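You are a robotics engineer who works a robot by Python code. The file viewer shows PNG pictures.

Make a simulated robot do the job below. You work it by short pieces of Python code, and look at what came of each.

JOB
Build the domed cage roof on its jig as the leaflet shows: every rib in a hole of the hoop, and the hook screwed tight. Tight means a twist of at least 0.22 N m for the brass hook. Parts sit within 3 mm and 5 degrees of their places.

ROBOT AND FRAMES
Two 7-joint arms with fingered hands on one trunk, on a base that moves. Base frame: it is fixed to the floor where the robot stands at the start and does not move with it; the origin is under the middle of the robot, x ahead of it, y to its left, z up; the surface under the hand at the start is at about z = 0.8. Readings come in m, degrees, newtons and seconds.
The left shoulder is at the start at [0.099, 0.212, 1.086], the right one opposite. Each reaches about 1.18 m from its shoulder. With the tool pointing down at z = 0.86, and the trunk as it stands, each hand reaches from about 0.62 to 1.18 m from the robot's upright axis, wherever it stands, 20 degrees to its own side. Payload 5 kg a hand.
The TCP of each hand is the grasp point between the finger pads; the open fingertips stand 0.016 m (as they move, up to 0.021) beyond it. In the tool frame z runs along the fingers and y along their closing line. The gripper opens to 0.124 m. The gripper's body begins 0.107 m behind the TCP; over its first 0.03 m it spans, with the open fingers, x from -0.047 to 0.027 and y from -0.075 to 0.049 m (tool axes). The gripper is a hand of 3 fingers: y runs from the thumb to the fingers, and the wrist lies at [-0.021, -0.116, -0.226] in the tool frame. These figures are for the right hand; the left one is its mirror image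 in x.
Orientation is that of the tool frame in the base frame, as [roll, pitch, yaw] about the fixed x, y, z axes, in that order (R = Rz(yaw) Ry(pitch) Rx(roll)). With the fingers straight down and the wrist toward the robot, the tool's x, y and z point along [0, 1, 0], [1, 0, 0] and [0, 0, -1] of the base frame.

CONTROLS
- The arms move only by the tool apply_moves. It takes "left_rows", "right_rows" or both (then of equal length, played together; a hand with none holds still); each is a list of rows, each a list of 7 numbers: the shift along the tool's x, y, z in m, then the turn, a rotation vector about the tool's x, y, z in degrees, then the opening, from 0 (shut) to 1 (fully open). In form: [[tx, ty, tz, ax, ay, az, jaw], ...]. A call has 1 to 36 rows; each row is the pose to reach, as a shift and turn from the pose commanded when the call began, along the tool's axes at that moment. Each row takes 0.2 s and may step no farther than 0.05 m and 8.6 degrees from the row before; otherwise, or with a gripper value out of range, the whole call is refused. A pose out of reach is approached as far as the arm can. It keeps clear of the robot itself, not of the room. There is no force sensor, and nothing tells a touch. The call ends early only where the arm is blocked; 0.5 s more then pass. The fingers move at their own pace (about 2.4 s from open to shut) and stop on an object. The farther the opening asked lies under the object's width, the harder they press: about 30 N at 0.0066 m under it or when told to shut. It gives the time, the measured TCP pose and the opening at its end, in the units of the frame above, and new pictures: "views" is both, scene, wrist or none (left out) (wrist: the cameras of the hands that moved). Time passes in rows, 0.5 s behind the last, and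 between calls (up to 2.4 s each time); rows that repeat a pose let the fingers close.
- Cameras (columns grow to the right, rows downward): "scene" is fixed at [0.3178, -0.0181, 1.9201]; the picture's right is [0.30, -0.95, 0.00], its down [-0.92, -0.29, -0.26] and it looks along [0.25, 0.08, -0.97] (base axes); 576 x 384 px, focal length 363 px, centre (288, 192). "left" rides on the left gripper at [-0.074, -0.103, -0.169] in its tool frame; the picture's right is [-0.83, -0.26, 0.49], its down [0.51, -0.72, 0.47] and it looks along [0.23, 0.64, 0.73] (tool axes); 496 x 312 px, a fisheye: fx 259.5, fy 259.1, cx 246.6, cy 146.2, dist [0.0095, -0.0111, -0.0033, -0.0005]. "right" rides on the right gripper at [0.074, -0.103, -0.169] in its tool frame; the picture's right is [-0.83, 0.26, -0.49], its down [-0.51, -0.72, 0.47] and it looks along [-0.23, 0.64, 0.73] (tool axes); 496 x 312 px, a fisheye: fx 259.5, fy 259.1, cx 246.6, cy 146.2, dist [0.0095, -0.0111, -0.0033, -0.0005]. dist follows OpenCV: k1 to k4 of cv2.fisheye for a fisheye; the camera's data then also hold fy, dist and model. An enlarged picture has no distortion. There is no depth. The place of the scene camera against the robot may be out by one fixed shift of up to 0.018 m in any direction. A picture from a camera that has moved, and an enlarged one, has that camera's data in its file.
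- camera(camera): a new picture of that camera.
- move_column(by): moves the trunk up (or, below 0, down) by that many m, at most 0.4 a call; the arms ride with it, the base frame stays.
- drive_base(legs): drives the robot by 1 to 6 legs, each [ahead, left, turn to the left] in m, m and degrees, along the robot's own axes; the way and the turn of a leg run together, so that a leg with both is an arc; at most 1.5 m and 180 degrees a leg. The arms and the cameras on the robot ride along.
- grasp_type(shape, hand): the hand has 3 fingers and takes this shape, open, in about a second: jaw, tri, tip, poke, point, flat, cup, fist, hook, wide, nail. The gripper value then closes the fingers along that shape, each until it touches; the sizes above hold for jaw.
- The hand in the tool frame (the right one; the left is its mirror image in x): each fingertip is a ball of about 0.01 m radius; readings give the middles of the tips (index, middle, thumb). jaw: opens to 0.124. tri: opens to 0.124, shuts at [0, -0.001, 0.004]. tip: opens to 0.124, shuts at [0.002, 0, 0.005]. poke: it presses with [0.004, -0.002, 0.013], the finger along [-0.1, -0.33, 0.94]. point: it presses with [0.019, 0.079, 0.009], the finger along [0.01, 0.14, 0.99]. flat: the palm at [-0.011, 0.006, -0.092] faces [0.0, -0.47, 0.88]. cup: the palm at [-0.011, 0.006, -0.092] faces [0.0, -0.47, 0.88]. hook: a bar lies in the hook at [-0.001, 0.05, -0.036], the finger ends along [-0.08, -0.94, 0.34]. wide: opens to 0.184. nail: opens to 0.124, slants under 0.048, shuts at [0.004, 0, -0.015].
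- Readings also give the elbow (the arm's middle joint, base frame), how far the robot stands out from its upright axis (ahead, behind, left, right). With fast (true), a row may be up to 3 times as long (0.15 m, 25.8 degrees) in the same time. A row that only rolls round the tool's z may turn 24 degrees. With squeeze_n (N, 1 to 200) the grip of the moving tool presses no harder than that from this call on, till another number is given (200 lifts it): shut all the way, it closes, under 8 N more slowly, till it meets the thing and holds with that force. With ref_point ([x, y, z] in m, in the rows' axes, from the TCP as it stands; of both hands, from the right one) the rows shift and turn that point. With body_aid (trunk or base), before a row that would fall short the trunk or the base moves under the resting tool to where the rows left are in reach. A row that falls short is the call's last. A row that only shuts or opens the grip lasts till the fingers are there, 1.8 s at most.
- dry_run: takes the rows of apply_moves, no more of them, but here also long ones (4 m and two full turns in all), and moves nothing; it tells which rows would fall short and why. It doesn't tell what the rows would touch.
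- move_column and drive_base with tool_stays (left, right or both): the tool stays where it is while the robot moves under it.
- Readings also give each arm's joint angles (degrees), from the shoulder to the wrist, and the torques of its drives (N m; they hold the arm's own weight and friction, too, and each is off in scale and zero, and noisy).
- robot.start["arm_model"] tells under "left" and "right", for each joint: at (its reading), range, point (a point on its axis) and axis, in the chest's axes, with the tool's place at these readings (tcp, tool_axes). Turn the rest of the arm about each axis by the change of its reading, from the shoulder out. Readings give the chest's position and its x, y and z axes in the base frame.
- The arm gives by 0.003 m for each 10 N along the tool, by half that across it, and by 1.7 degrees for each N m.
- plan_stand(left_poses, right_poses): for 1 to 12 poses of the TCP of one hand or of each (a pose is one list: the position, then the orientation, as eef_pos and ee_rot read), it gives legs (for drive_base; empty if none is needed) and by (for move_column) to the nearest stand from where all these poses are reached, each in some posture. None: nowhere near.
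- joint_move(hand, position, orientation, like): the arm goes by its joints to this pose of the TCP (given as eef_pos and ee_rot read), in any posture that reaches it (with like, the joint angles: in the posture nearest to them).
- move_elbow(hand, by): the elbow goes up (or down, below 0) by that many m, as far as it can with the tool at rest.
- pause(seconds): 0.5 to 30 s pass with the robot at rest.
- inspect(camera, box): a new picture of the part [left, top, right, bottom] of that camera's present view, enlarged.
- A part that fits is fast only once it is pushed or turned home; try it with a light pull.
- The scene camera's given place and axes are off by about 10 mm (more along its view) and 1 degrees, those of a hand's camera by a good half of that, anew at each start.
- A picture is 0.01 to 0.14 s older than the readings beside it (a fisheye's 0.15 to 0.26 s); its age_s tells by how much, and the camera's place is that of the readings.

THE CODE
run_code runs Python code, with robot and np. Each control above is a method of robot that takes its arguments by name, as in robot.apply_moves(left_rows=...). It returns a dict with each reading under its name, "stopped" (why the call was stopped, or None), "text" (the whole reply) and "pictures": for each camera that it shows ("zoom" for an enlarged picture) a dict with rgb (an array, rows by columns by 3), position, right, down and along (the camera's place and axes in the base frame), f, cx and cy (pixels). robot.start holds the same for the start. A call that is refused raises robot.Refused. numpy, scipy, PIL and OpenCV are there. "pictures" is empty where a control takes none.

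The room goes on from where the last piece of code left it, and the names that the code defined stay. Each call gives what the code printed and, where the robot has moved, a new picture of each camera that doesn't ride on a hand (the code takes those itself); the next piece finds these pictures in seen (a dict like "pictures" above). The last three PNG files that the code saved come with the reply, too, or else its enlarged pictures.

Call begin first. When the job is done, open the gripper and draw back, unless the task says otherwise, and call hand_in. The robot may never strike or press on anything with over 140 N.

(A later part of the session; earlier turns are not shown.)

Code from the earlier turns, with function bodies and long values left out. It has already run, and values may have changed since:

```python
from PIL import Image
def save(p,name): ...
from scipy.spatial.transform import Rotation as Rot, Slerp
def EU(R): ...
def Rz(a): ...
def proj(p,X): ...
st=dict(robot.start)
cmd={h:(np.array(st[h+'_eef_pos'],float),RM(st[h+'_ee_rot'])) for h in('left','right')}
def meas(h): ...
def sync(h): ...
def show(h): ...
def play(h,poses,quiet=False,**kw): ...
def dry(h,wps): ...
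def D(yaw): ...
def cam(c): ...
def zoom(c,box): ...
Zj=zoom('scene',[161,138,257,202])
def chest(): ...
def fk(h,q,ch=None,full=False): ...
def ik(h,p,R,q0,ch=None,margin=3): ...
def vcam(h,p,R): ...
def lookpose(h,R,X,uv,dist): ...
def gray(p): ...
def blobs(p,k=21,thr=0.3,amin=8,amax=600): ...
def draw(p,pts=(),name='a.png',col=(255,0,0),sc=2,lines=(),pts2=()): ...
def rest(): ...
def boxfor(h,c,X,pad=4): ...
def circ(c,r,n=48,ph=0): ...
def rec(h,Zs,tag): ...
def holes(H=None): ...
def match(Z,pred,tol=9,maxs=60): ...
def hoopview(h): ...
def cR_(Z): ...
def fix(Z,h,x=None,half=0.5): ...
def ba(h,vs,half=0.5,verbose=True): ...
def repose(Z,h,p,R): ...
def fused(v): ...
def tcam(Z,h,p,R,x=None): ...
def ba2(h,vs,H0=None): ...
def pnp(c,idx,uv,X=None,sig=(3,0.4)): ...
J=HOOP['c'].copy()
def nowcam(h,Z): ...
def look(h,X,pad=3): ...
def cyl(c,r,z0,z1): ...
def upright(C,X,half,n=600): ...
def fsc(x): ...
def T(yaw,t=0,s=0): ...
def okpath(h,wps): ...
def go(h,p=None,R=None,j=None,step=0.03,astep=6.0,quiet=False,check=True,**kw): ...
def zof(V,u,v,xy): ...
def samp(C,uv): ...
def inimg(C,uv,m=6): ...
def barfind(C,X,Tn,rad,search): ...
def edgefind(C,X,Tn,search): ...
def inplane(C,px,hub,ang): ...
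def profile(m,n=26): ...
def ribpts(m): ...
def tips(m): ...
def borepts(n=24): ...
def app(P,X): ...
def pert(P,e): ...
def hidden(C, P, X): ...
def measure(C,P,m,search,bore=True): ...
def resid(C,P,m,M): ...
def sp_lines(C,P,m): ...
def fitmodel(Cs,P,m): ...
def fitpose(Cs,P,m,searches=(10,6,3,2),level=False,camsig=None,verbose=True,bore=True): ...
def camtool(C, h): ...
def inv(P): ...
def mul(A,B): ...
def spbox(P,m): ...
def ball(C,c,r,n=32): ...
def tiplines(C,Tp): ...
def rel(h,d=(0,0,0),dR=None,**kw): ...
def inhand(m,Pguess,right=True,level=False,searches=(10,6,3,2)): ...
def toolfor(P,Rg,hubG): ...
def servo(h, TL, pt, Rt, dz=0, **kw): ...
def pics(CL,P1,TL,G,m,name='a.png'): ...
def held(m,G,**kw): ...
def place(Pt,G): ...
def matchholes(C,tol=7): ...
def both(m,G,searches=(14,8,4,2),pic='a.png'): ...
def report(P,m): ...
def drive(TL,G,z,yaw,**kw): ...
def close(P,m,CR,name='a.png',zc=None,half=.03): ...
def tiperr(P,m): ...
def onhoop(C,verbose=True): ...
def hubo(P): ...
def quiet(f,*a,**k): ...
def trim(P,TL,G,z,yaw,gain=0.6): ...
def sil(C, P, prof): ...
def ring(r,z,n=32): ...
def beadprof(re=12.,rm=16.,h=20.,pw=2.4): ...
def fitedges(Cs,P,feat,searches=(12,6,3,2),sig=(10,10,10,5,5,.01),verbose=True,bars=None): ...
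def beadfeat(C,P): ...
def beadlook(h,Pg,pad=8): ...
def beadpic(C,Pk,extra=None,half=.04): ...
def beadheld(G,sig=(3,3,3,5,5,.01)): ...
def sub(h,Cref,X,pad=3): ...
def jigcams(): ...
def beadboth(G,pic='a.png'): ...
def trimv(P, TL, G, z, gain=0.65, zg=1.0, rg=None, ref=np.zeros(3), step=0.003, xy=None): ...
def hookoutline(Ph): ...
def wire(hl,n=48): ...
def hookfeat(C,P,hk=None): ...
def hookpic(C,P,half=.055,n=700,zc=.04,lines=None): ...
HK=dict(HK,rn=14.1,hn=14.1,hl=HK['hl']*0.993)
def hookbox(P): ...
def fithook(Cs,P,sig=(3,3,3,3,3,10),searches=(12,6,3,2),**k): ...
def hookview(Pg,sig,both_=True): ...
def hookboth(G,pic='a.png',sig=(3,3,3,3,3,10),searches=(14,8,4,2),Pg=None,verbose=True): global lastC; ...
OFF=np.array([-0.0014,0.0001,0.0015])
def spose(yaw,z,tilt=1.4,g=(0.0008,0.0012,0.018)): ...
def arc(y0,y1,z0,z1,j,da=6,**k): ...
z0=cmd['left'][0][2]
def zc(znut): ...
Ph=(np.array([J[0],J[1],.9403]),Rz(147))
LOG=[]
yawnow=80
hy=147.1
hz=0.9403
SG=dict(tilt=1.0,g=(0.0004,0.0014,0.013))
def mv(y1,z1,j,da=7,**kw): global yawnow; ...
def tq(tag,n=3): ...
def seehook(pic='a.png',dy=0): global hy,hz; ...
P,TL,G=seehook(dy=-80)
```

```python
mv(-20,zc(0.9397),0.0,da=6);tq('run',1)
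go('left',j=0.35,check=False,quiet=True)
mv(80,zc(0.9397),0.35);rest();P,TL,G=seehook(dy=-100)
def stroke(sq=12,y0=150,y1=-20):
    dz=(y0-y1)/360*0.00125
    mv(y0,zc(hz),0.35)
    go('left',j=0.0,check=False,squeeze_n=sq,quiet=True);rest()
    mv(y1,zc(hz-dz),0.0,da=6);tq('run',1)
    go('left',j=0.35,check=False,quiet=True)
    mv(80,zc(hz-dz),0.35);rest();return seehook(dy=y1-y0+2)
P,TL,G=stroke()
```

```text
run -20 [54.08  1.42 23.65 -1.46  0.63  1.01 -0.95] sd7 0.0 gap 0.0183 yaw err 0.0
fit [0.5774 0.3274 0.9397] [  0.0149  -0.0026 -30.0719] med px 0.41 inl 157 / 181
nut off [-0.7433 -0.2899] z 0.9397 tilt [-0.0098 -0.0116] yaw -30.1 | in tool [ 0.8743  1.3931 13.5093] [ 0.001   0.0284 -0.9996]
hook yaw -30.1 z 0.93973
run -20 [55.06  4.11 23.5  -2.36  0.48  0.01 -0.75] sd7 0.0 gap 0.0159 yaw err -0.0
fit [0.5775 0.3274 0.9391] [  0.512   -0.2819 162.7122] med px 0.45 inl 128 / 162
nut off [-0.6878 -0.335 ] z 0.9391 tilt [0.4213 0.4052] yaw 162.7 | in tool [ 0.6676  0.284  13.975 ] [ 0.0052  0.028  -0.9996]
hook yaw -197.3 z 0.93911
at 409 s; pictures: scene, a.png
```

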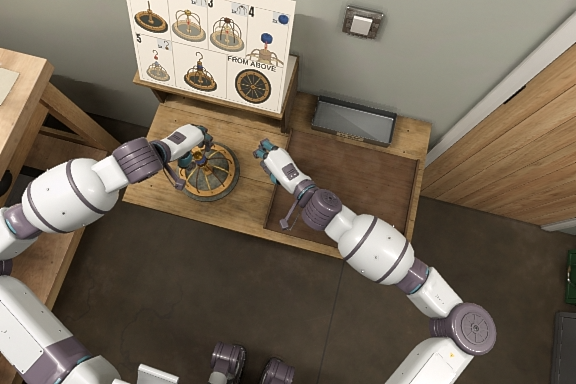

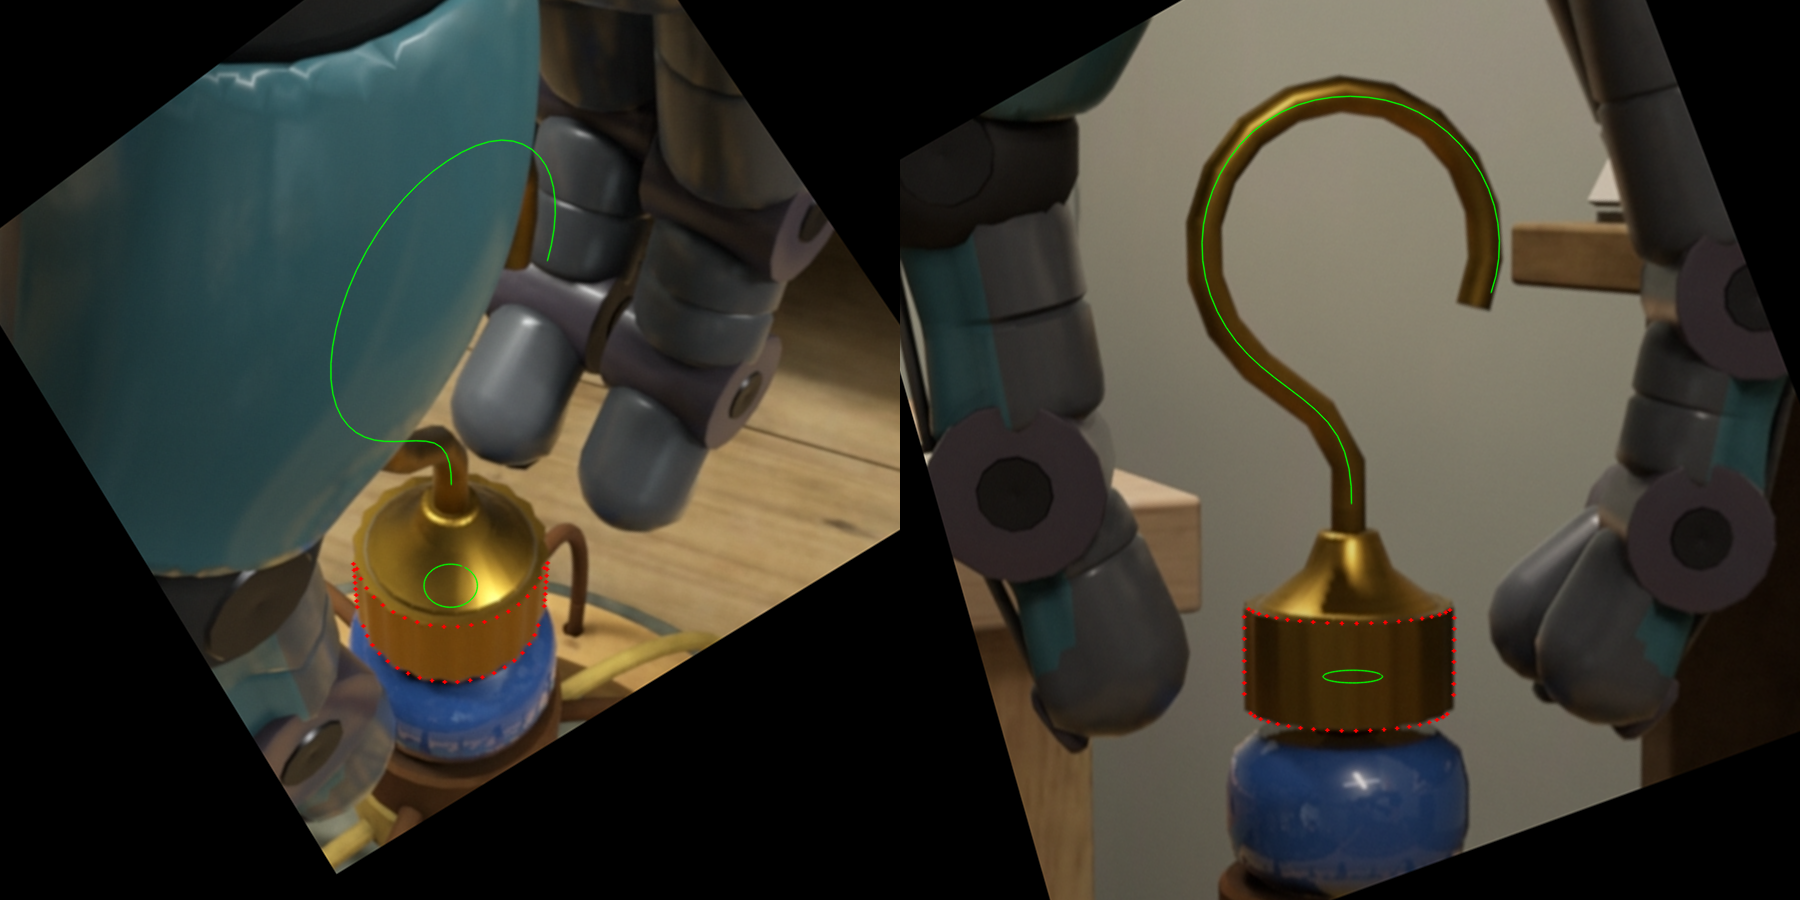

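```python
def yawscan(Cs,z,ys):
    X,Tn=wire(HK['hl']);sc=[]
    for y in ys:
        Pp=(np.array([J[0]-.0006,J[1]-.0003,z]),Rz(y));s=0
        for C in Cs:
            uv=proj(C,app(Pp,X));c=samp(C,uv);br=(c[:,0]-c[:,2])/(c.sum(1)+10);ok=inimg(C,uv,1)
            t=np.gradient(uv,axis=0);t/=np.linalg.norm(t,axis=1)[:,None]+1e-9;n=np.c_[-t[:,1],t[:,0]]*C['f']*.0014/np.linalg.norm(Pp[0]-C['position'])
            for k in(-1,0,1):
                c=samp(C,uv+k*n);br=(c[:,0]-c[:,2])/(c.sum(1)+10);s+=(np.clip(br,0.1,0.35)*ok).sum()
        sc.append(s)
    return np.array(sc)
def seehook(pic='a.png',dy=0,span=(-15,60)):
    global hy,hz,lastC
    CLj,CRj=quiet(jigcams);TL=camtool(CLj,'left');X=np.vstack([hookbox((np.array([J[0],J[1],hz]),np.eye(3))),cyl(J,.02,.93,.945)])
    CL=sub('left',CLj,X);CR=sub('right',CRj,X);lastC=(CLj,CRj,CL,CR)
    ys=hy+dy+np.arange(span[0],span[1]+1,1.5);y0=ys[yawscan([CL,CR],hz-.0003,ys).argmax()]
    P=fithook([CL,CR],(np.array([J[0]-.0006,J[1]-.0003,hz-.0003]),Rz(y0)),sig=(.5,.5,1,.3,.3,5),searches=(8,4,2),verbose=False);G=mul(inv(TL),P)
    y=EU(P[1])[2];hn=y0+((y-y0+180)%360-180);print('hook yaw',round(hn,1),'turned',round(hn-hy,1),'z',round(P[0][2],5),'off',(P[0]-J)[:2]*1000,'tilt',np.degrees(P[1][:2,2]),'in tool',G[0]*1000);hy=hn;hz=P[0][2]
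    if pic: Image.fromarray(np.hstack([hookpic(C,P,.06,900,.035) for C in(CL,CR)])).save(pic)
    return P,TL,G
P,TL,G=seehook()
print(LOG[-1])
```

```text
hook yaw -181.6 turned 15.7 z 0.93912 off [-0.5326 -0.2714] tilt [-0.2387  0.2148] in tool [ 0.7435  0.47   13.9809]
('run', -20, array([55.06,  4.11, 23.5 , -2.36,  0.48,  0.01, -0.75]), array([122.2,  57.3, -77.4,  83.7, 125.3, -93.9, -79.1]), (array([0.5787, 0.3287, 0.9544]), array([[ 0.9397, -0.342 , -0.0043],
       [-0.342 , -0.9395, -0.017 ],
       [ 0.0017,  0.0175, -0.9998]])), (array([0.5797, 0.3293, 0.9506]), array([[ 0.9397, -0.342 , -0.006 ],
       [-0.342 , -0.9395, -0.0164],
       [ 0.    ,  0.0175, -0.9998]])), (array([-0.0727, -0.0005,  1.1191]), array([[ 0.8185,  0.0019,  0.5745],
       [-0.0013,  1.    , -0.0014],
       [-0.5745,  0.0003,  0.8185]])))
at 409 s; pictures: a.png
```

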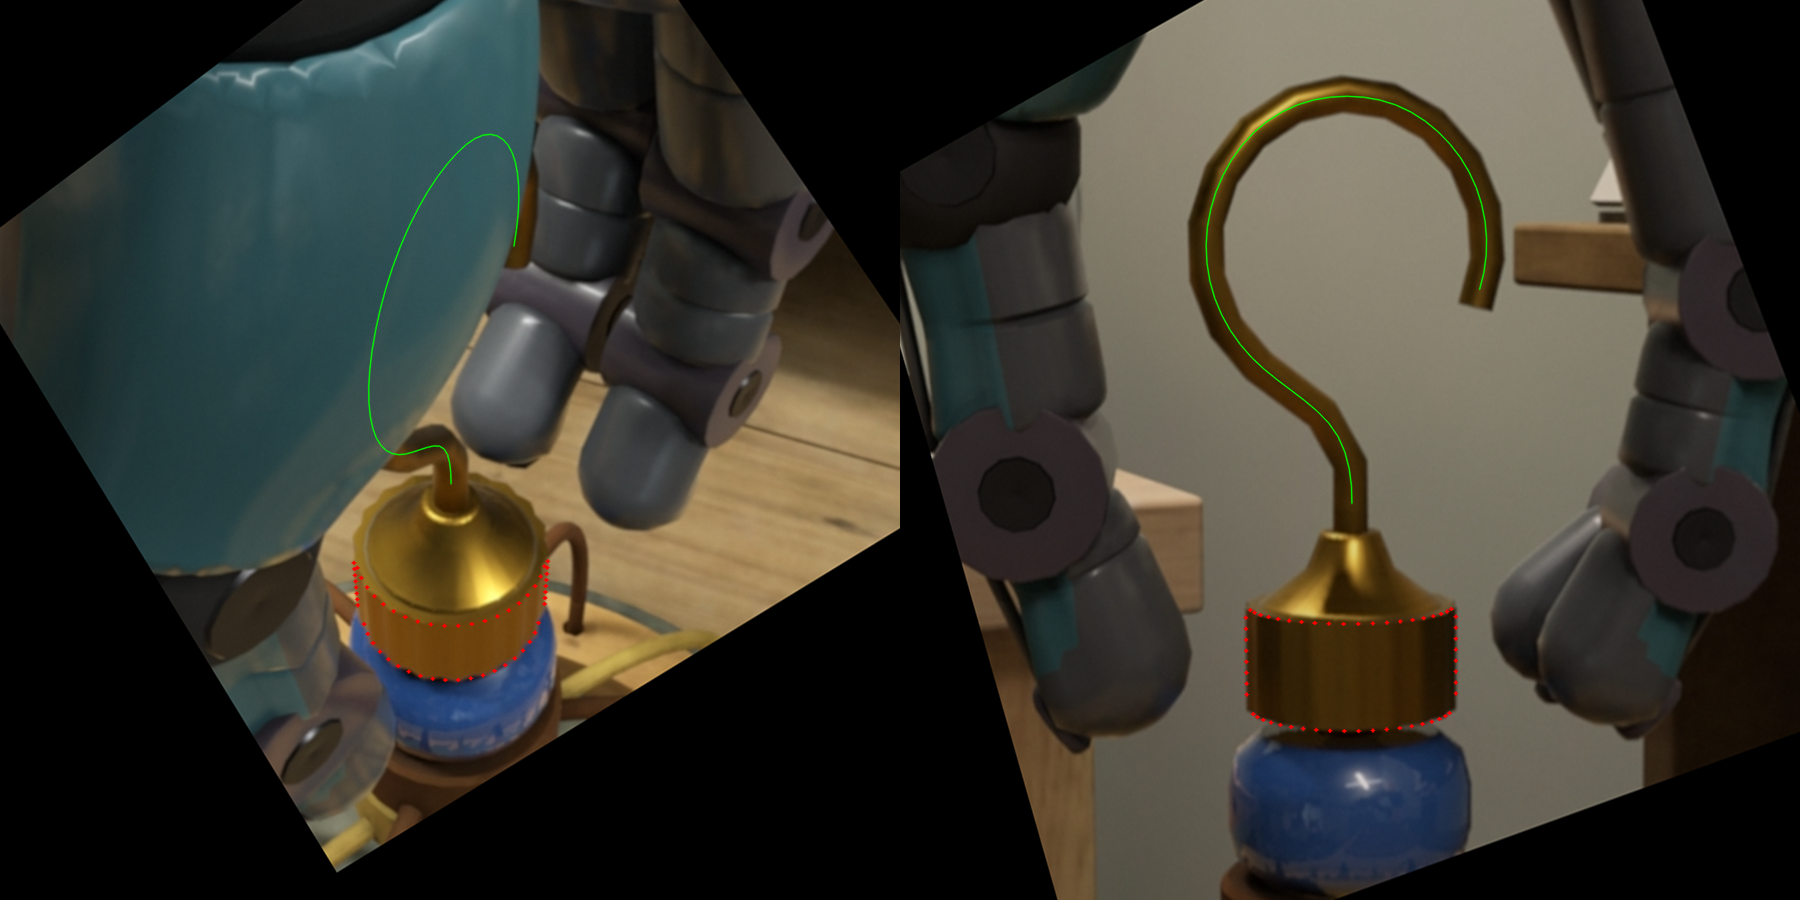

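```python
def stroke(sq=12,y0=140,y1=-10):
    dz=(y0-y1)/360*0.00125;h0=hy
    mv(y0,zc(hz),0.35)
    go('left',j=0.0,check=False,squeeze_n=sq,quiet=True);rest()
    mv(y1,zc(hz-dz),0.0,da=6);tq('run',1);print(st['left_fingertips'],(meas('left')[0]-cmd['left'][0])*1000)
    go('left',j=0.35,check=False,quiet=True)
    mv(80,zc(hz-dz),0.35);rest();r=seehook(dy=y1-y0,span=(-12,70));return h0-hy
for i in range(3):
    d=stroke()
    if d<120: break
```

```text
run -10 [52.22  4.61 23.27 -1.56 -0.01  1.05 -0.97] sd7 0.0 gap 0.0187 yaw err 0.1
[[-0.0124, 0.0158, 0.0049], [0.0128, 0.0184, 0.0045], [0.0009, -0.0199, 0.0031]] [-3.4323 -0.1035  1.2963]
hook yaw -331.4 turned -149.8 z 0.9386 off [-0.5578 -0.1047] tilt [-0.0988  0.0957] in tool [ 0.4185  0.9133 13.6029]
run -10 [51.56  3.32 23.18 -0.79  0.7   0.7  -0.79] sd7 0.0 gap 0.0158 yaw err -0.0
[[-0.013, 0.0159, 0.0057], [0.0116, 0.0156, 0.0054], [-0.0005, -0.0205, 0.0024]] [-1.3323 -0.2035  3.3235]
hook yaw -479.0 turned -147.6 z 0.93818 off [-0.3893 -0.3522] tilt [-0.1773 -0.0673] in tool [ 1.0924  0.7091 13.4151]
run -10 [53.28  4.12 24.49 -1.82  0.63  0.77 -0.83] sd7 0.0 gap 0.0163 yaw err -0.0
[[-0.0128, 0.0158, 0.0054], [0.0121, 0.0183, 0.0049], [0.0004, -0.0197, 0.0031]] [-1.5323 -1.5035  0.9435]
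hook yaw -619.7 turned -140.7 z 0.93779 off [-1.0932 -1.2806] tilt [-0.3645  0.0542] in tool [ 0.3121  0.7839 13.6956]
at 455 s; pictures: scene, a.png
```

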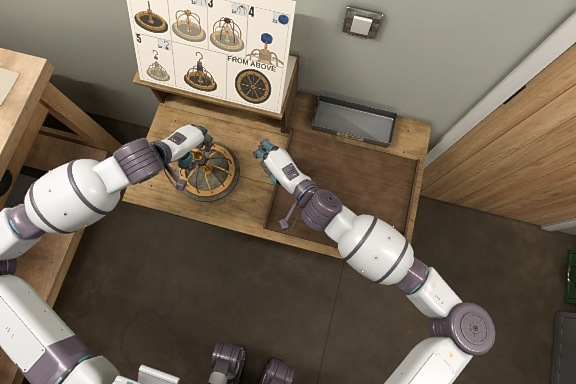

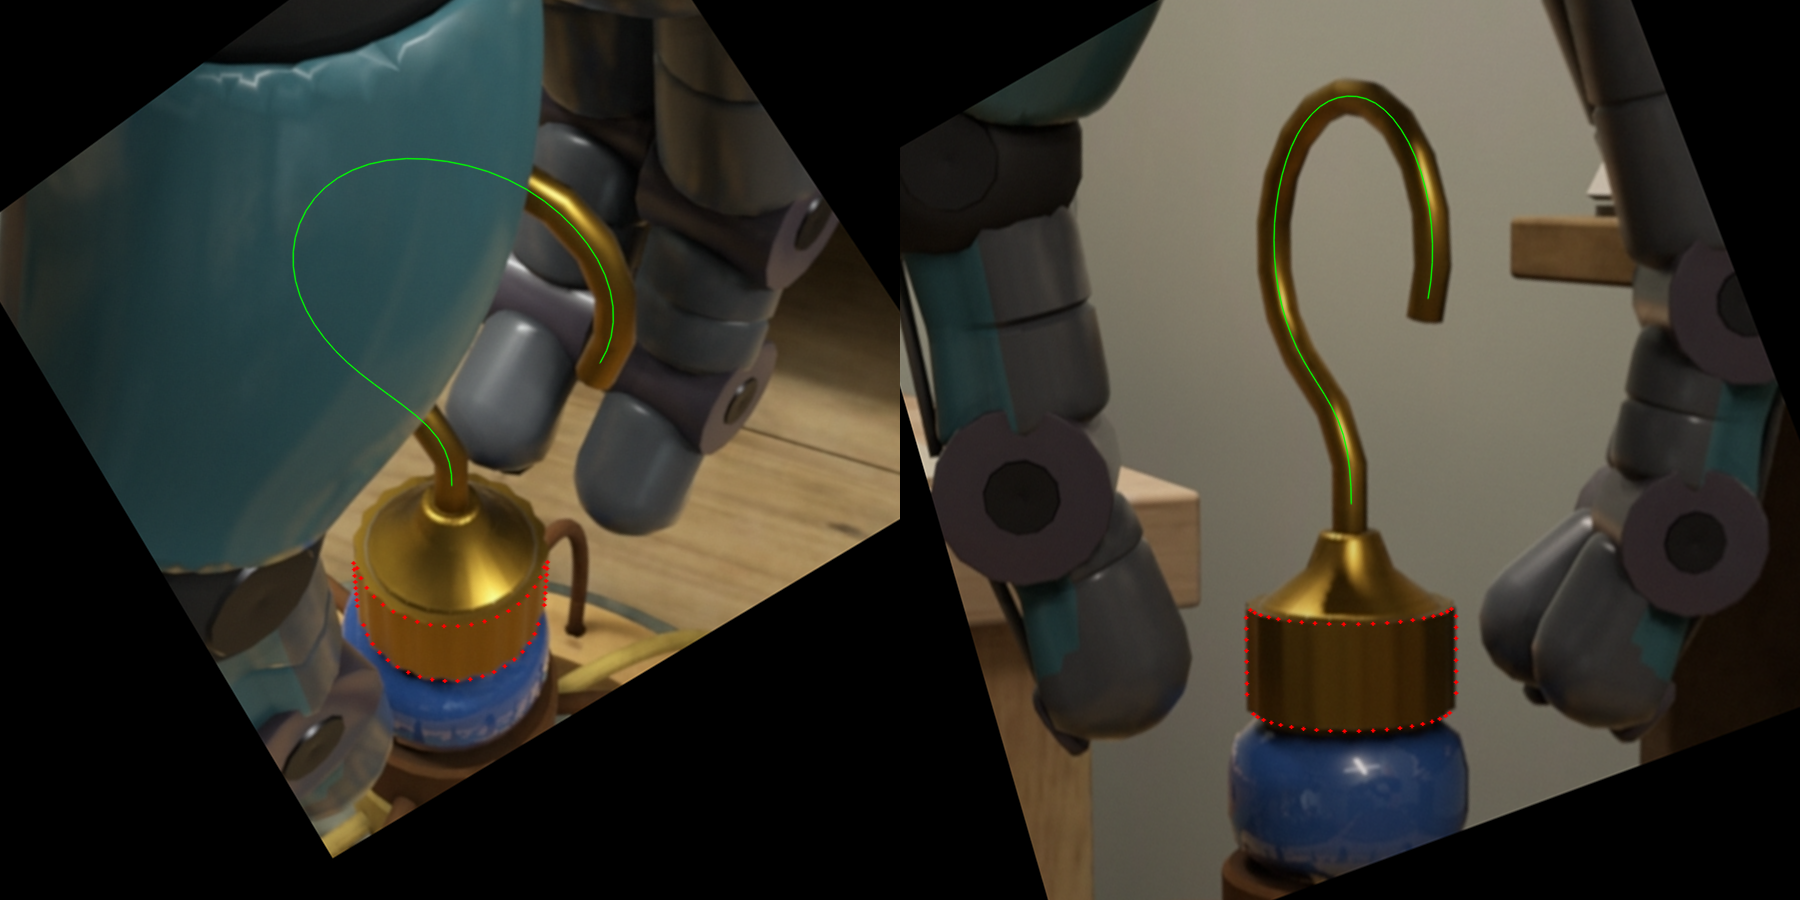

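```python
def jigcheck(name='a.png'):
    Z=zoom('scene',[161,138,257,202]);C=fix(Z,'scene')
    ls=[proj(C,np.vstack([c,c[:1]])) for c in(circ(J,.0917),circ(J,.0697))]
    Image.fromarray(np.hstack([draw(Zj,proj(C,holes()),name=None,lines=ls,sc=1),draw(Z,proj(C,holes()),name=None,lines=ls,sc=1)])).resize((1728,576)).save(name)
jigcheck()
CLj,CRj=jigcams()
Z=sub('right',CRj,cyl(J,.024,.885,.96));V=upright(Z,[J[0],J[1],.925],.04,900);save(V,'b.png')
```

```text
jig [] [ 1.9425  0.6745 -1.6224  0.0711 -0.3754  0.0524] inl 208 / 267
jig [] [-0.8761  0.6231 -0.7364  0.1215 -0.066  -0.2014] inl 256 / 296
at 455 s; pictures: a.png, b.png
```

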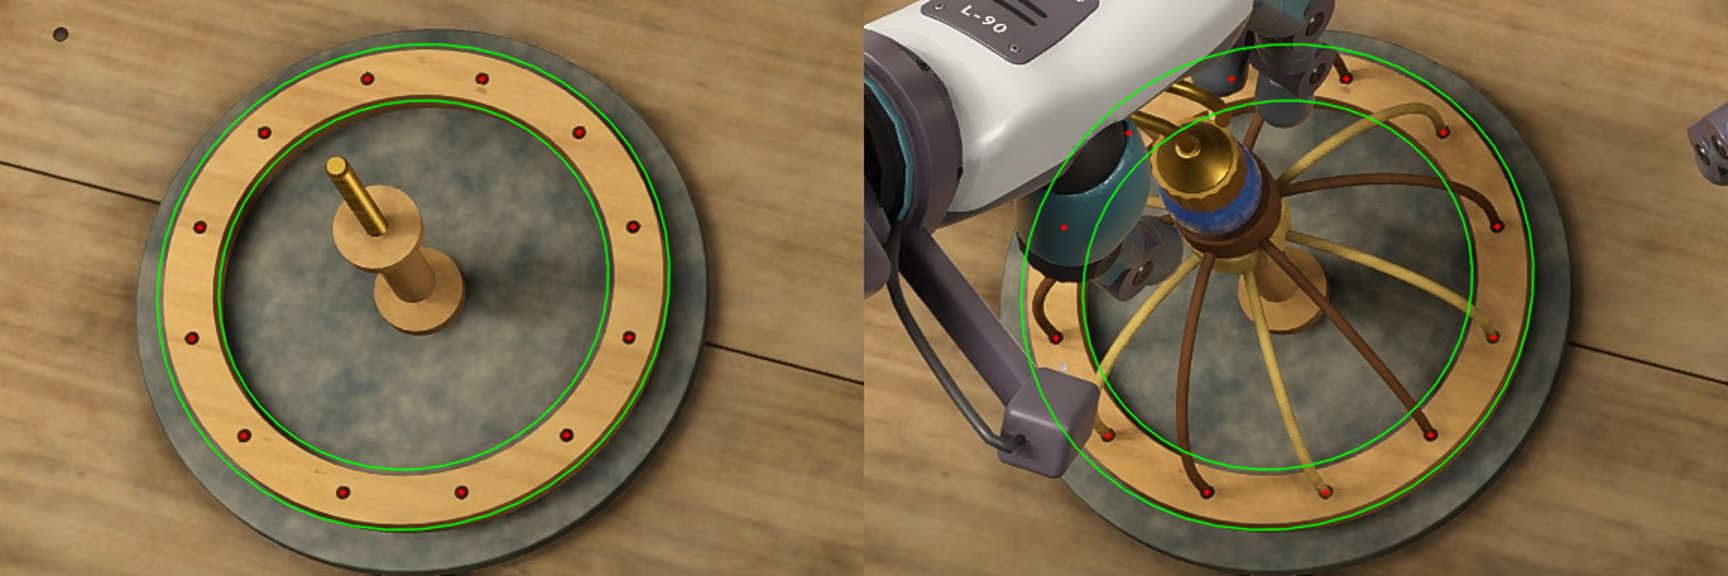

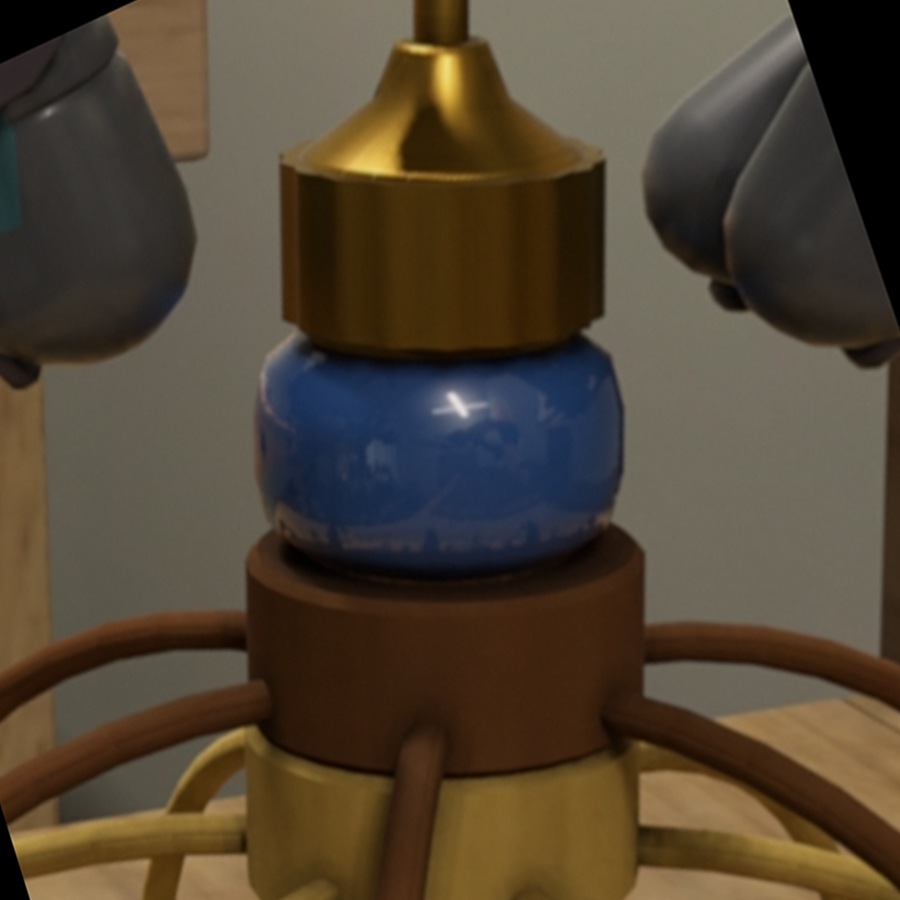

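```python
def jac(h,q,ch):
    P0,R0=fk(h,q,ch);Jm=np.zeros((6,7))
    for i in range(7):
        d=np.zeros(7);d[i]=0.01;P1_,R1=fk(h,q+d,ch)
        Jm[:,i]=np.r_[P1_-P0,Rot.from_matrix(R1@R0.T).as_rotvec()]/np.radians(0.01)
    return Jm
print(jac('left',np.array(st['left_joint angles']),chest()))
mv(115,zc(hz),0.35);tq('open',1)
go('left',j=0.0,check=False,squeeze_n=12,quiet=True);tq('shut',2)
for y in(100,85,70,55):
    mv(y,zc(hz),0.0,da=3);tq('turn',1);P,TL,G=seehook(dy=-10,span=(-12,12));print(st['left_fingertips'])
```

```text
[[ 0.1536 -0.115   0.1438 -0.3119 -0.1638  0.1382  0.0091]
 [-0.0003  0.6391 -0.0396 -0.416  -0.1725 -0.1813 -0.0456]
 [ 0.6322  0.0056  0.5621 -0.0199 -0.0523  0.1042  0.013 ]
 [-0.0019  0.048  -0.3204  0.153  -0.6924 -0.6149 -0.6076]
 [-1.     -0.0002 -0.9472 -0.0676  0.7045 -0.6891  0.1041]
 [-0.0001  0.9988  0.0152 -0.9859 -0.1558 -0.3834  0.7874]]
open 115 [44.84  1.98 23.4  -1.95 -1.77  0.54 -0.68] sd7 0.0 gap 0.0418 yaw err 0.2
shut 115 [44.6   1.48 23.55 -1.46 -1.65  0.45 -0.66] sd7 0.05 gap 0.0186 yaw err 0.2
turn 100 [42.58  1.98 23.67 -1.98 -1.75  0.73 -0.63] sd7 0.0 gap 0.0187 yaw err 0.4
hook yaw -632.2 turned -12.5 z 0.93766 off [-0.8131 -0.8784] tilt [-0.1618  0.1453] in tool [ 0.8444  0.3783 13.6204]
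[[-0.0117, 0.0167, 0.005], [0.0121, 0.0177, 0.0049], [-0.0011, -0.0223, 0.0027]]
turn 85 [40.01  4.5  23.09 -1.13 -0.69  0.49 -0.75] sd7 0.0 gap 0.0183 yaw err -0.0
hook yaw -647.1 turned -14.9 z 0.93779 off [-1.0603 -0.9266] tilt [-0.281  -0.4897] in tool [ 0.6189  0.863  13.6906]
[[-0.013, 0.0158, 0.0054], [0.0121, 0.0185, 0.0053], [-0.001, -0.0213, 0.0033]]
turn 70 [41.37  6.04 24.31 -3.43 -1.37  0.77 -0.78] sd7 0.0 gap 0.0176 yaw err 0.3
hook yaw -662.2 turned -15.1 z 0.93765 off [-0.6175 -0.9401] tilt [-0.3505 -0.2094] in tool [ 0.8701  1.1054 13.9613]
[[-0.0125, 0.0159, 0.0044], [0.0126, 0.0179, 0.0052], [-0.001, -0.0213, 0.0033]]
turn 55 [43.33  6.54 26.2  -3.   -0.66  0.79 -0.82] sd7 0.0 gap 0.0174 yaw err 0.1
hook yaw -677.1 turned -14.9 z 0.93739 off [-0.6679 -0.8979] tilt [-0.3063 -0.1017] in tool [ 0.7674  1.1734 13.9069]
[[-0.0118, 0.0162, 0.0048], [0.0126, 0.0179, 0.0052], [-0.001, -0.0213, 0.0033]]
at 466 s; pictures: scene, a.png
```

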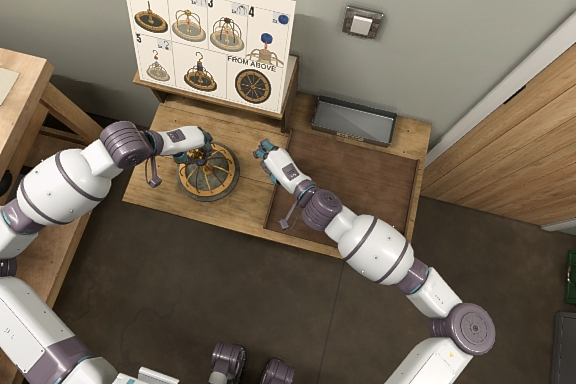

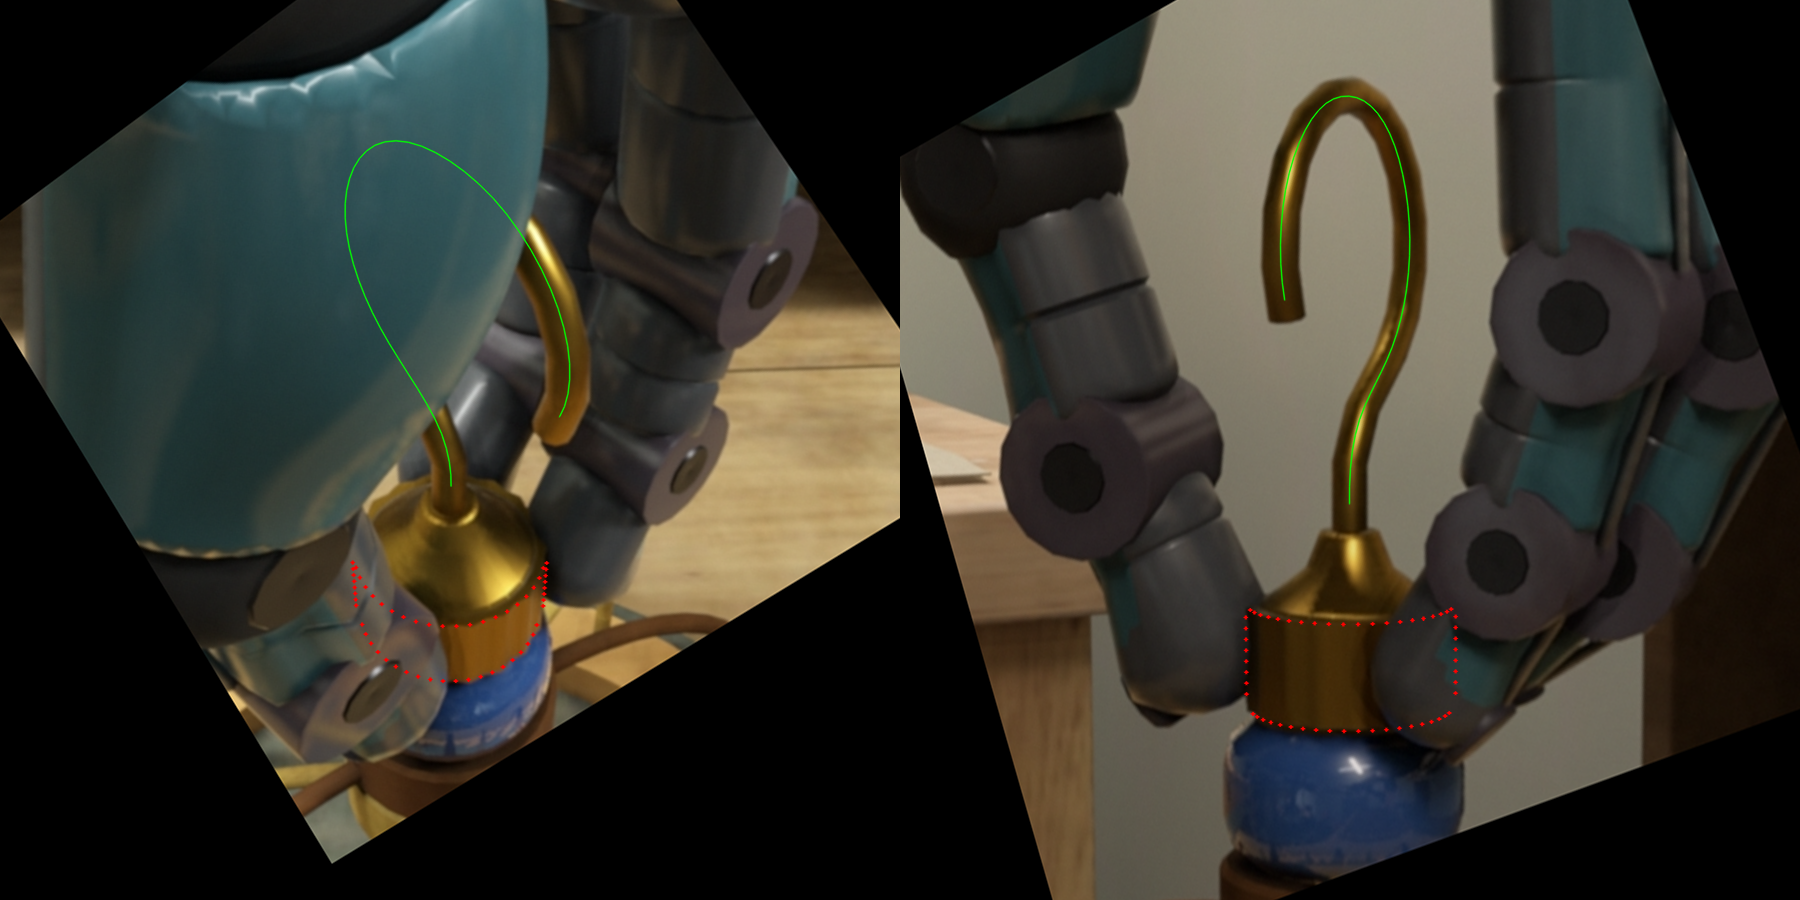

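```python
def regrip(y,sq):
    go('left',j=0.35,check=False,quiet=True)
    mv(y,zc(hz),0.35);tq('open',1)
    go('left',j=0.0,check=False,squeeze_n=sq,quiet=True);tq('shut',2)
def steps(ys,lim=0.6):
    for y in ys:
        d=y-yawnow;h0=hy
        mv(y,zc(hz),0.0,da=4);tq('turn',1);seehook(dy=d*.6,span=(d*.5-3,-d*.7+3))
        if (hy-h0)/d<lim: print(st['left_fingertips']);return True
    return False
seated=False
for k in range(2):
    regrip(125,12)
    seated=steps((105,85,65,45))
    if seated: break
```

```text
open 125 [45.29  1.32 23.53 -1.95 -2.03  0.23 -0.66] sd7 0.0 gap 0.0447 yaw err 0.2
shut 125 [45.71  1.46 23.16 -2.26 -2.22  0.2  -0.58] sd7 0.035 gap 0.0201 yaw err 0.1
turn 105 [42.51  0.84 23.87 -1.78 -1.77  0.71 -0.5 ] sd7 0.0 gap 0.0202 yaw err 0.3
hook yaw -687.9 turned -10.9 z 0.93745 off [-0.6545 -0.7548] tilt [-0.1969  0.3285] in tool [ 0.8926  1.5226 12.9618]
[[-0.012, 0.0179, 0.0041], [0.0136, 0.016, 0.0045], [-0.0006, -0.0208, 0.0032]]
at 476 s; pictures: scene, a.png
```

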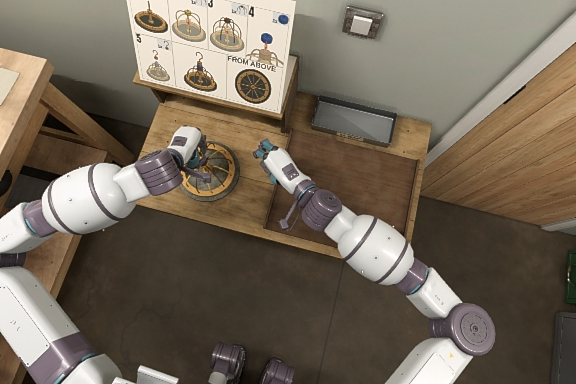

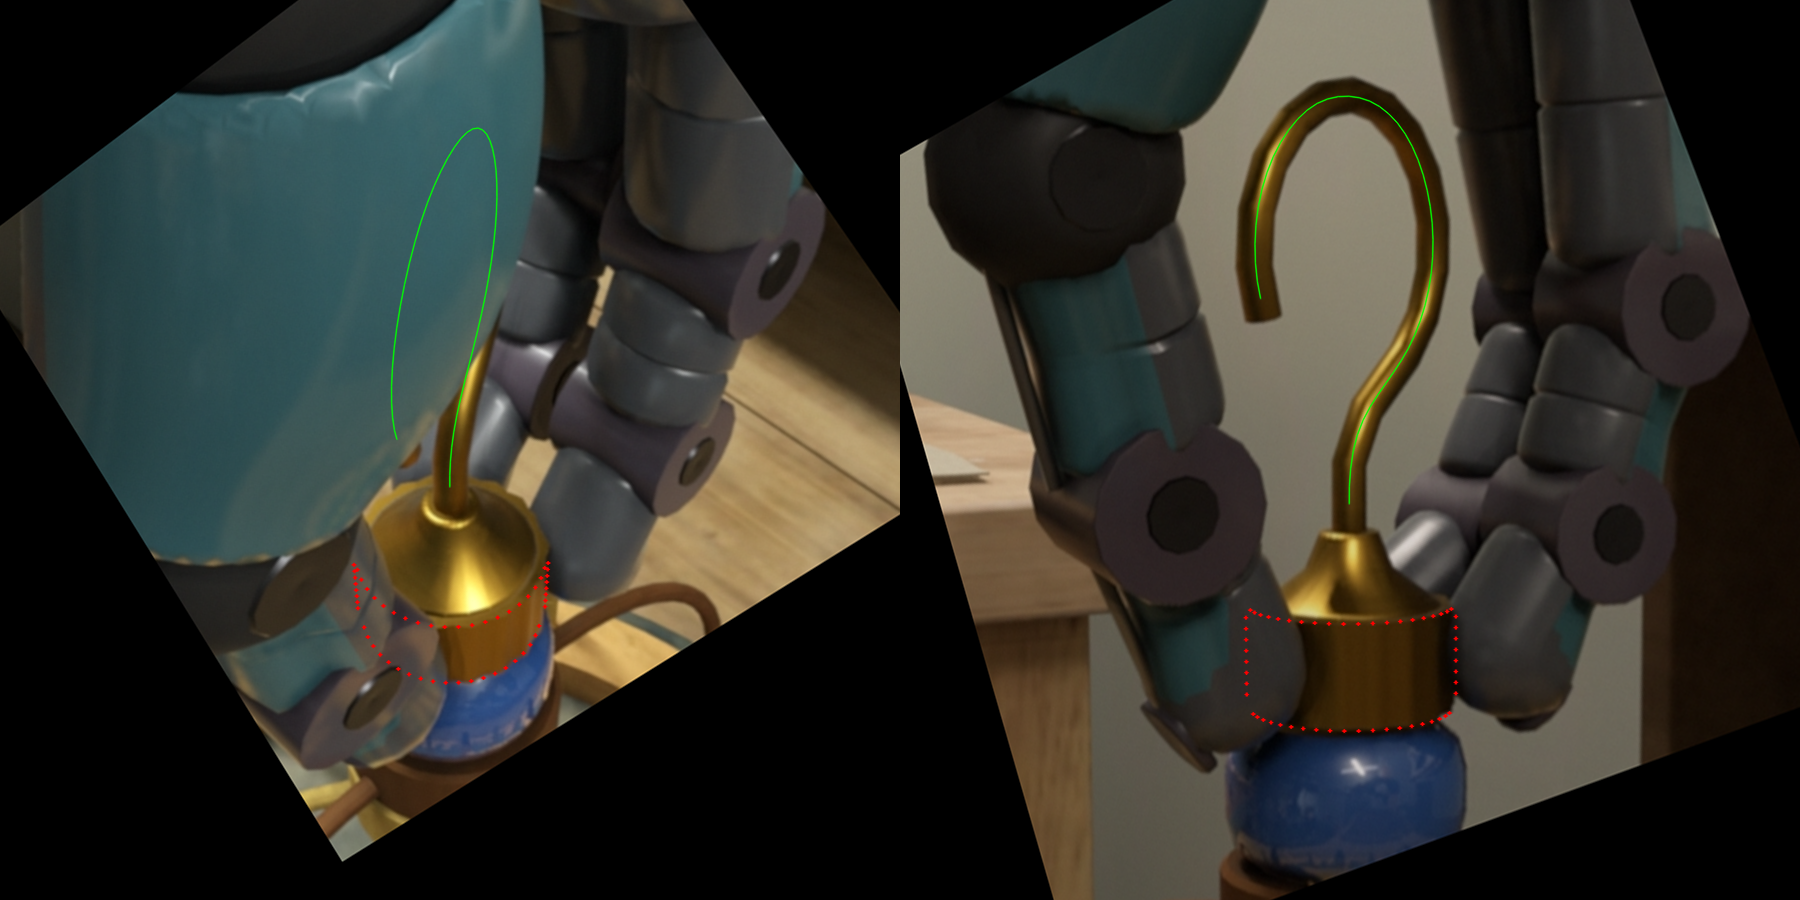

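```python
seated=steps((85,65,45,25))
```

```text
turn 85 [41.34  4.03 24.21 -2.22 -1.67  0.99 -0.62] sd7 0.0 gap 0.0196 yaw err -0.2
hook yaw -706.2 turned -18.3 z 0.93741 off [-0.676  -1.1076] tilt [-0.2099 -0.098 ] in tool [ 0.361   1.3981 13.3578]
turn 65 [42.76  3.34 26.18 -3.22 -1.17  1.02 -0.72] sd7 0.0 gap 0.0191 yaw err 0.2
hook yaw -723.9 turned -17.7 z 0.93729 off [-0.3129 -1.3317] tilt [-0.5833  0.0777] in tool [-0.1965  1.9795 13.7062]
turn 45 [43.15  3.96 24.52 -0.51  0.53  1.09 -0.61] sd7 0.0 gap 0.0191 yaw err 0.3
hook yaw -732.0 turned -8.0 z 0.93724 off [-0.8749 -0.6532] tilt [-0.1132 -0.9801] in tool [-0.0443  1.0079 13.1564]
[[-0.0119, 0.0166, 0.0053], [0.0127, 0.0171, 0.0038], [-0.0001, -0.0218, 0.0018]]
at 481 s; pictures: scene, a.png
```

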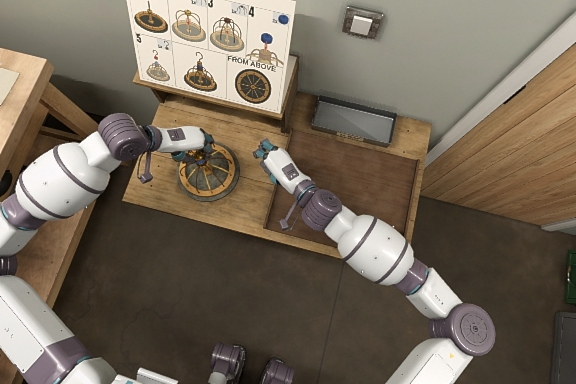

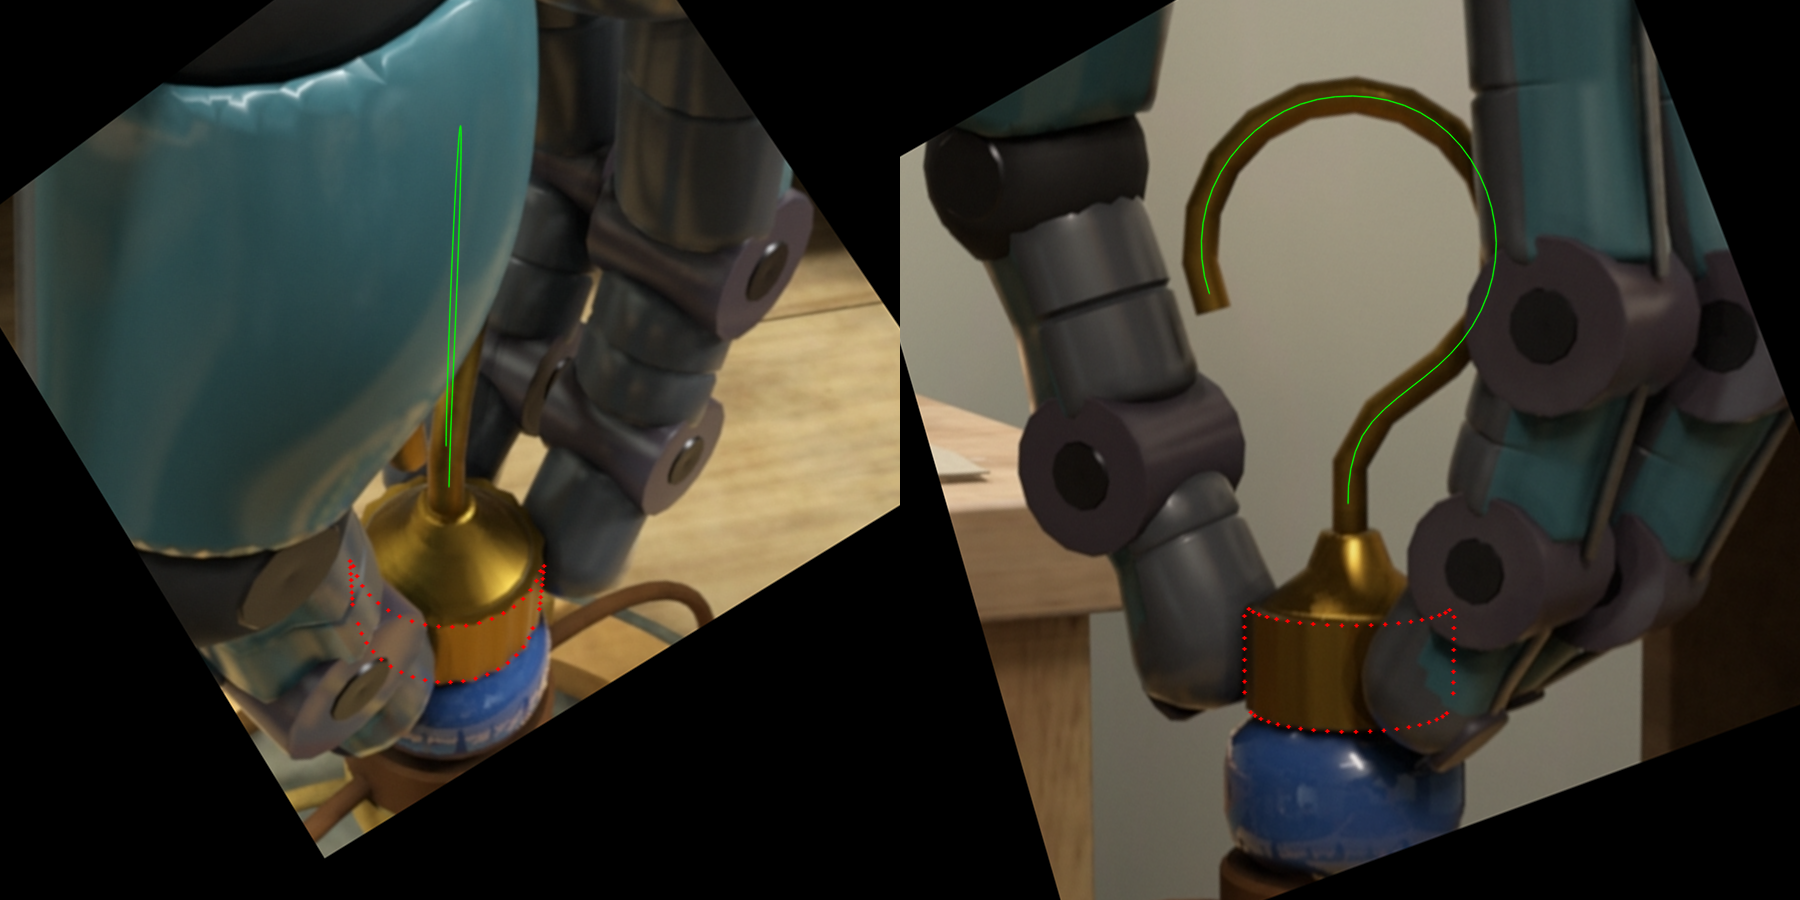

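```python
go('left',j=0.35,check=False,quiet=True)
mv(100,zc(hz),0.35);rest();seehook(dy=-10,span=(-20,20))
mv(130,zc(hz),0.35);tq('open',1)
go('left',j=0.0,check=False,squeeze_n=12,quiet=True);tq('shut',2);seehook(dy=0,span=(-12,12))
seated=steps((110,90,70,50,30))
```

```text
hook yaw -747.6 turned -15.7 z 0.93733 off [-0.7329 -1.2887] tilt [0.0466 0.2698] in tool [ 1.7126  0.9538 14.2638]
open 130 [46.93  1.59 22.9  -2.02 -2.06  0.24 -0.61] sd7 0.0 gap 0.0435 yaw err -0.1
shut 130 [45.5   1.2  22.77 -0.64 -1.38  0.14 -0.66] sd7 0.035 gap 0.0188 yaw err -0.1
hook yaw -744.0 turned 3.6 z 0.93756 off [ 0.2247 -0.5626] tilt [-0.7294 -0.4309] in tool [ 0.6447  1.922  13.5202]
turn 110 [45.83  2.44 24.94 -1.58 -2.16  0.76 -0.49] sd7 0.0 gap 0.0199 yaw err 0.1
hook yaw -762.8 turned -18.8 z 0.93712 off [-0.4062 -0.412 ] tilt [-0.098   0.0835] in tool [ 0.928   1.0128 13.6072]
turn 90 [41.81  4.81 23.68 -2.38 -1.8   0.51 -0.73] sd7 0.0 gap 0.0191 yaw err -0.1
hook yaw -782.3 turned -19.5 z 0.93705 off [-0.5348 -0.8061] tilt [ 0.1067 -0.0487] in tool [ 0.7554  1.1333 13.4849]
turn 70 [40.81  4.52 23.71 -1.41 -0.55  0.91 -0.68] sd7 0.0 gap 0.0177 yaw err 0.1
hook yaw -803.9 turned -21.6 z 0.9369 off [-0.4991 -0.6956] tilt [-0.3012 -0.1758] in tool [ 1.0953  1.2293 13.7598]
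turn 50 [43.35  2.88 25.48 -3.27 -0.66  1.33 -0.76] sd7 0.0 gap 0.0178 yaw err -0.0
hook yaw -822.2 turned -18.3 z 0.93674 off [-0.4802 -0.8689] tilt [-0.3443 -0.0415] in tool [ 0.255   1.1292 13.7482]
turn 30 [46.54  4.76 25.42 -2.64 -0.02  1.2  -0.8 ] sd7 0.0 gap 0.0177 yaw err 0.1
hook yaw -842.1 turned -19.8 z 0.93676 off [-0.9042 -0.8644] tilt [-0.2747 -0.4689] in tool [ 0.1042  0.7702 13.4541]
at 499 s; pictures: scene, a.png
```

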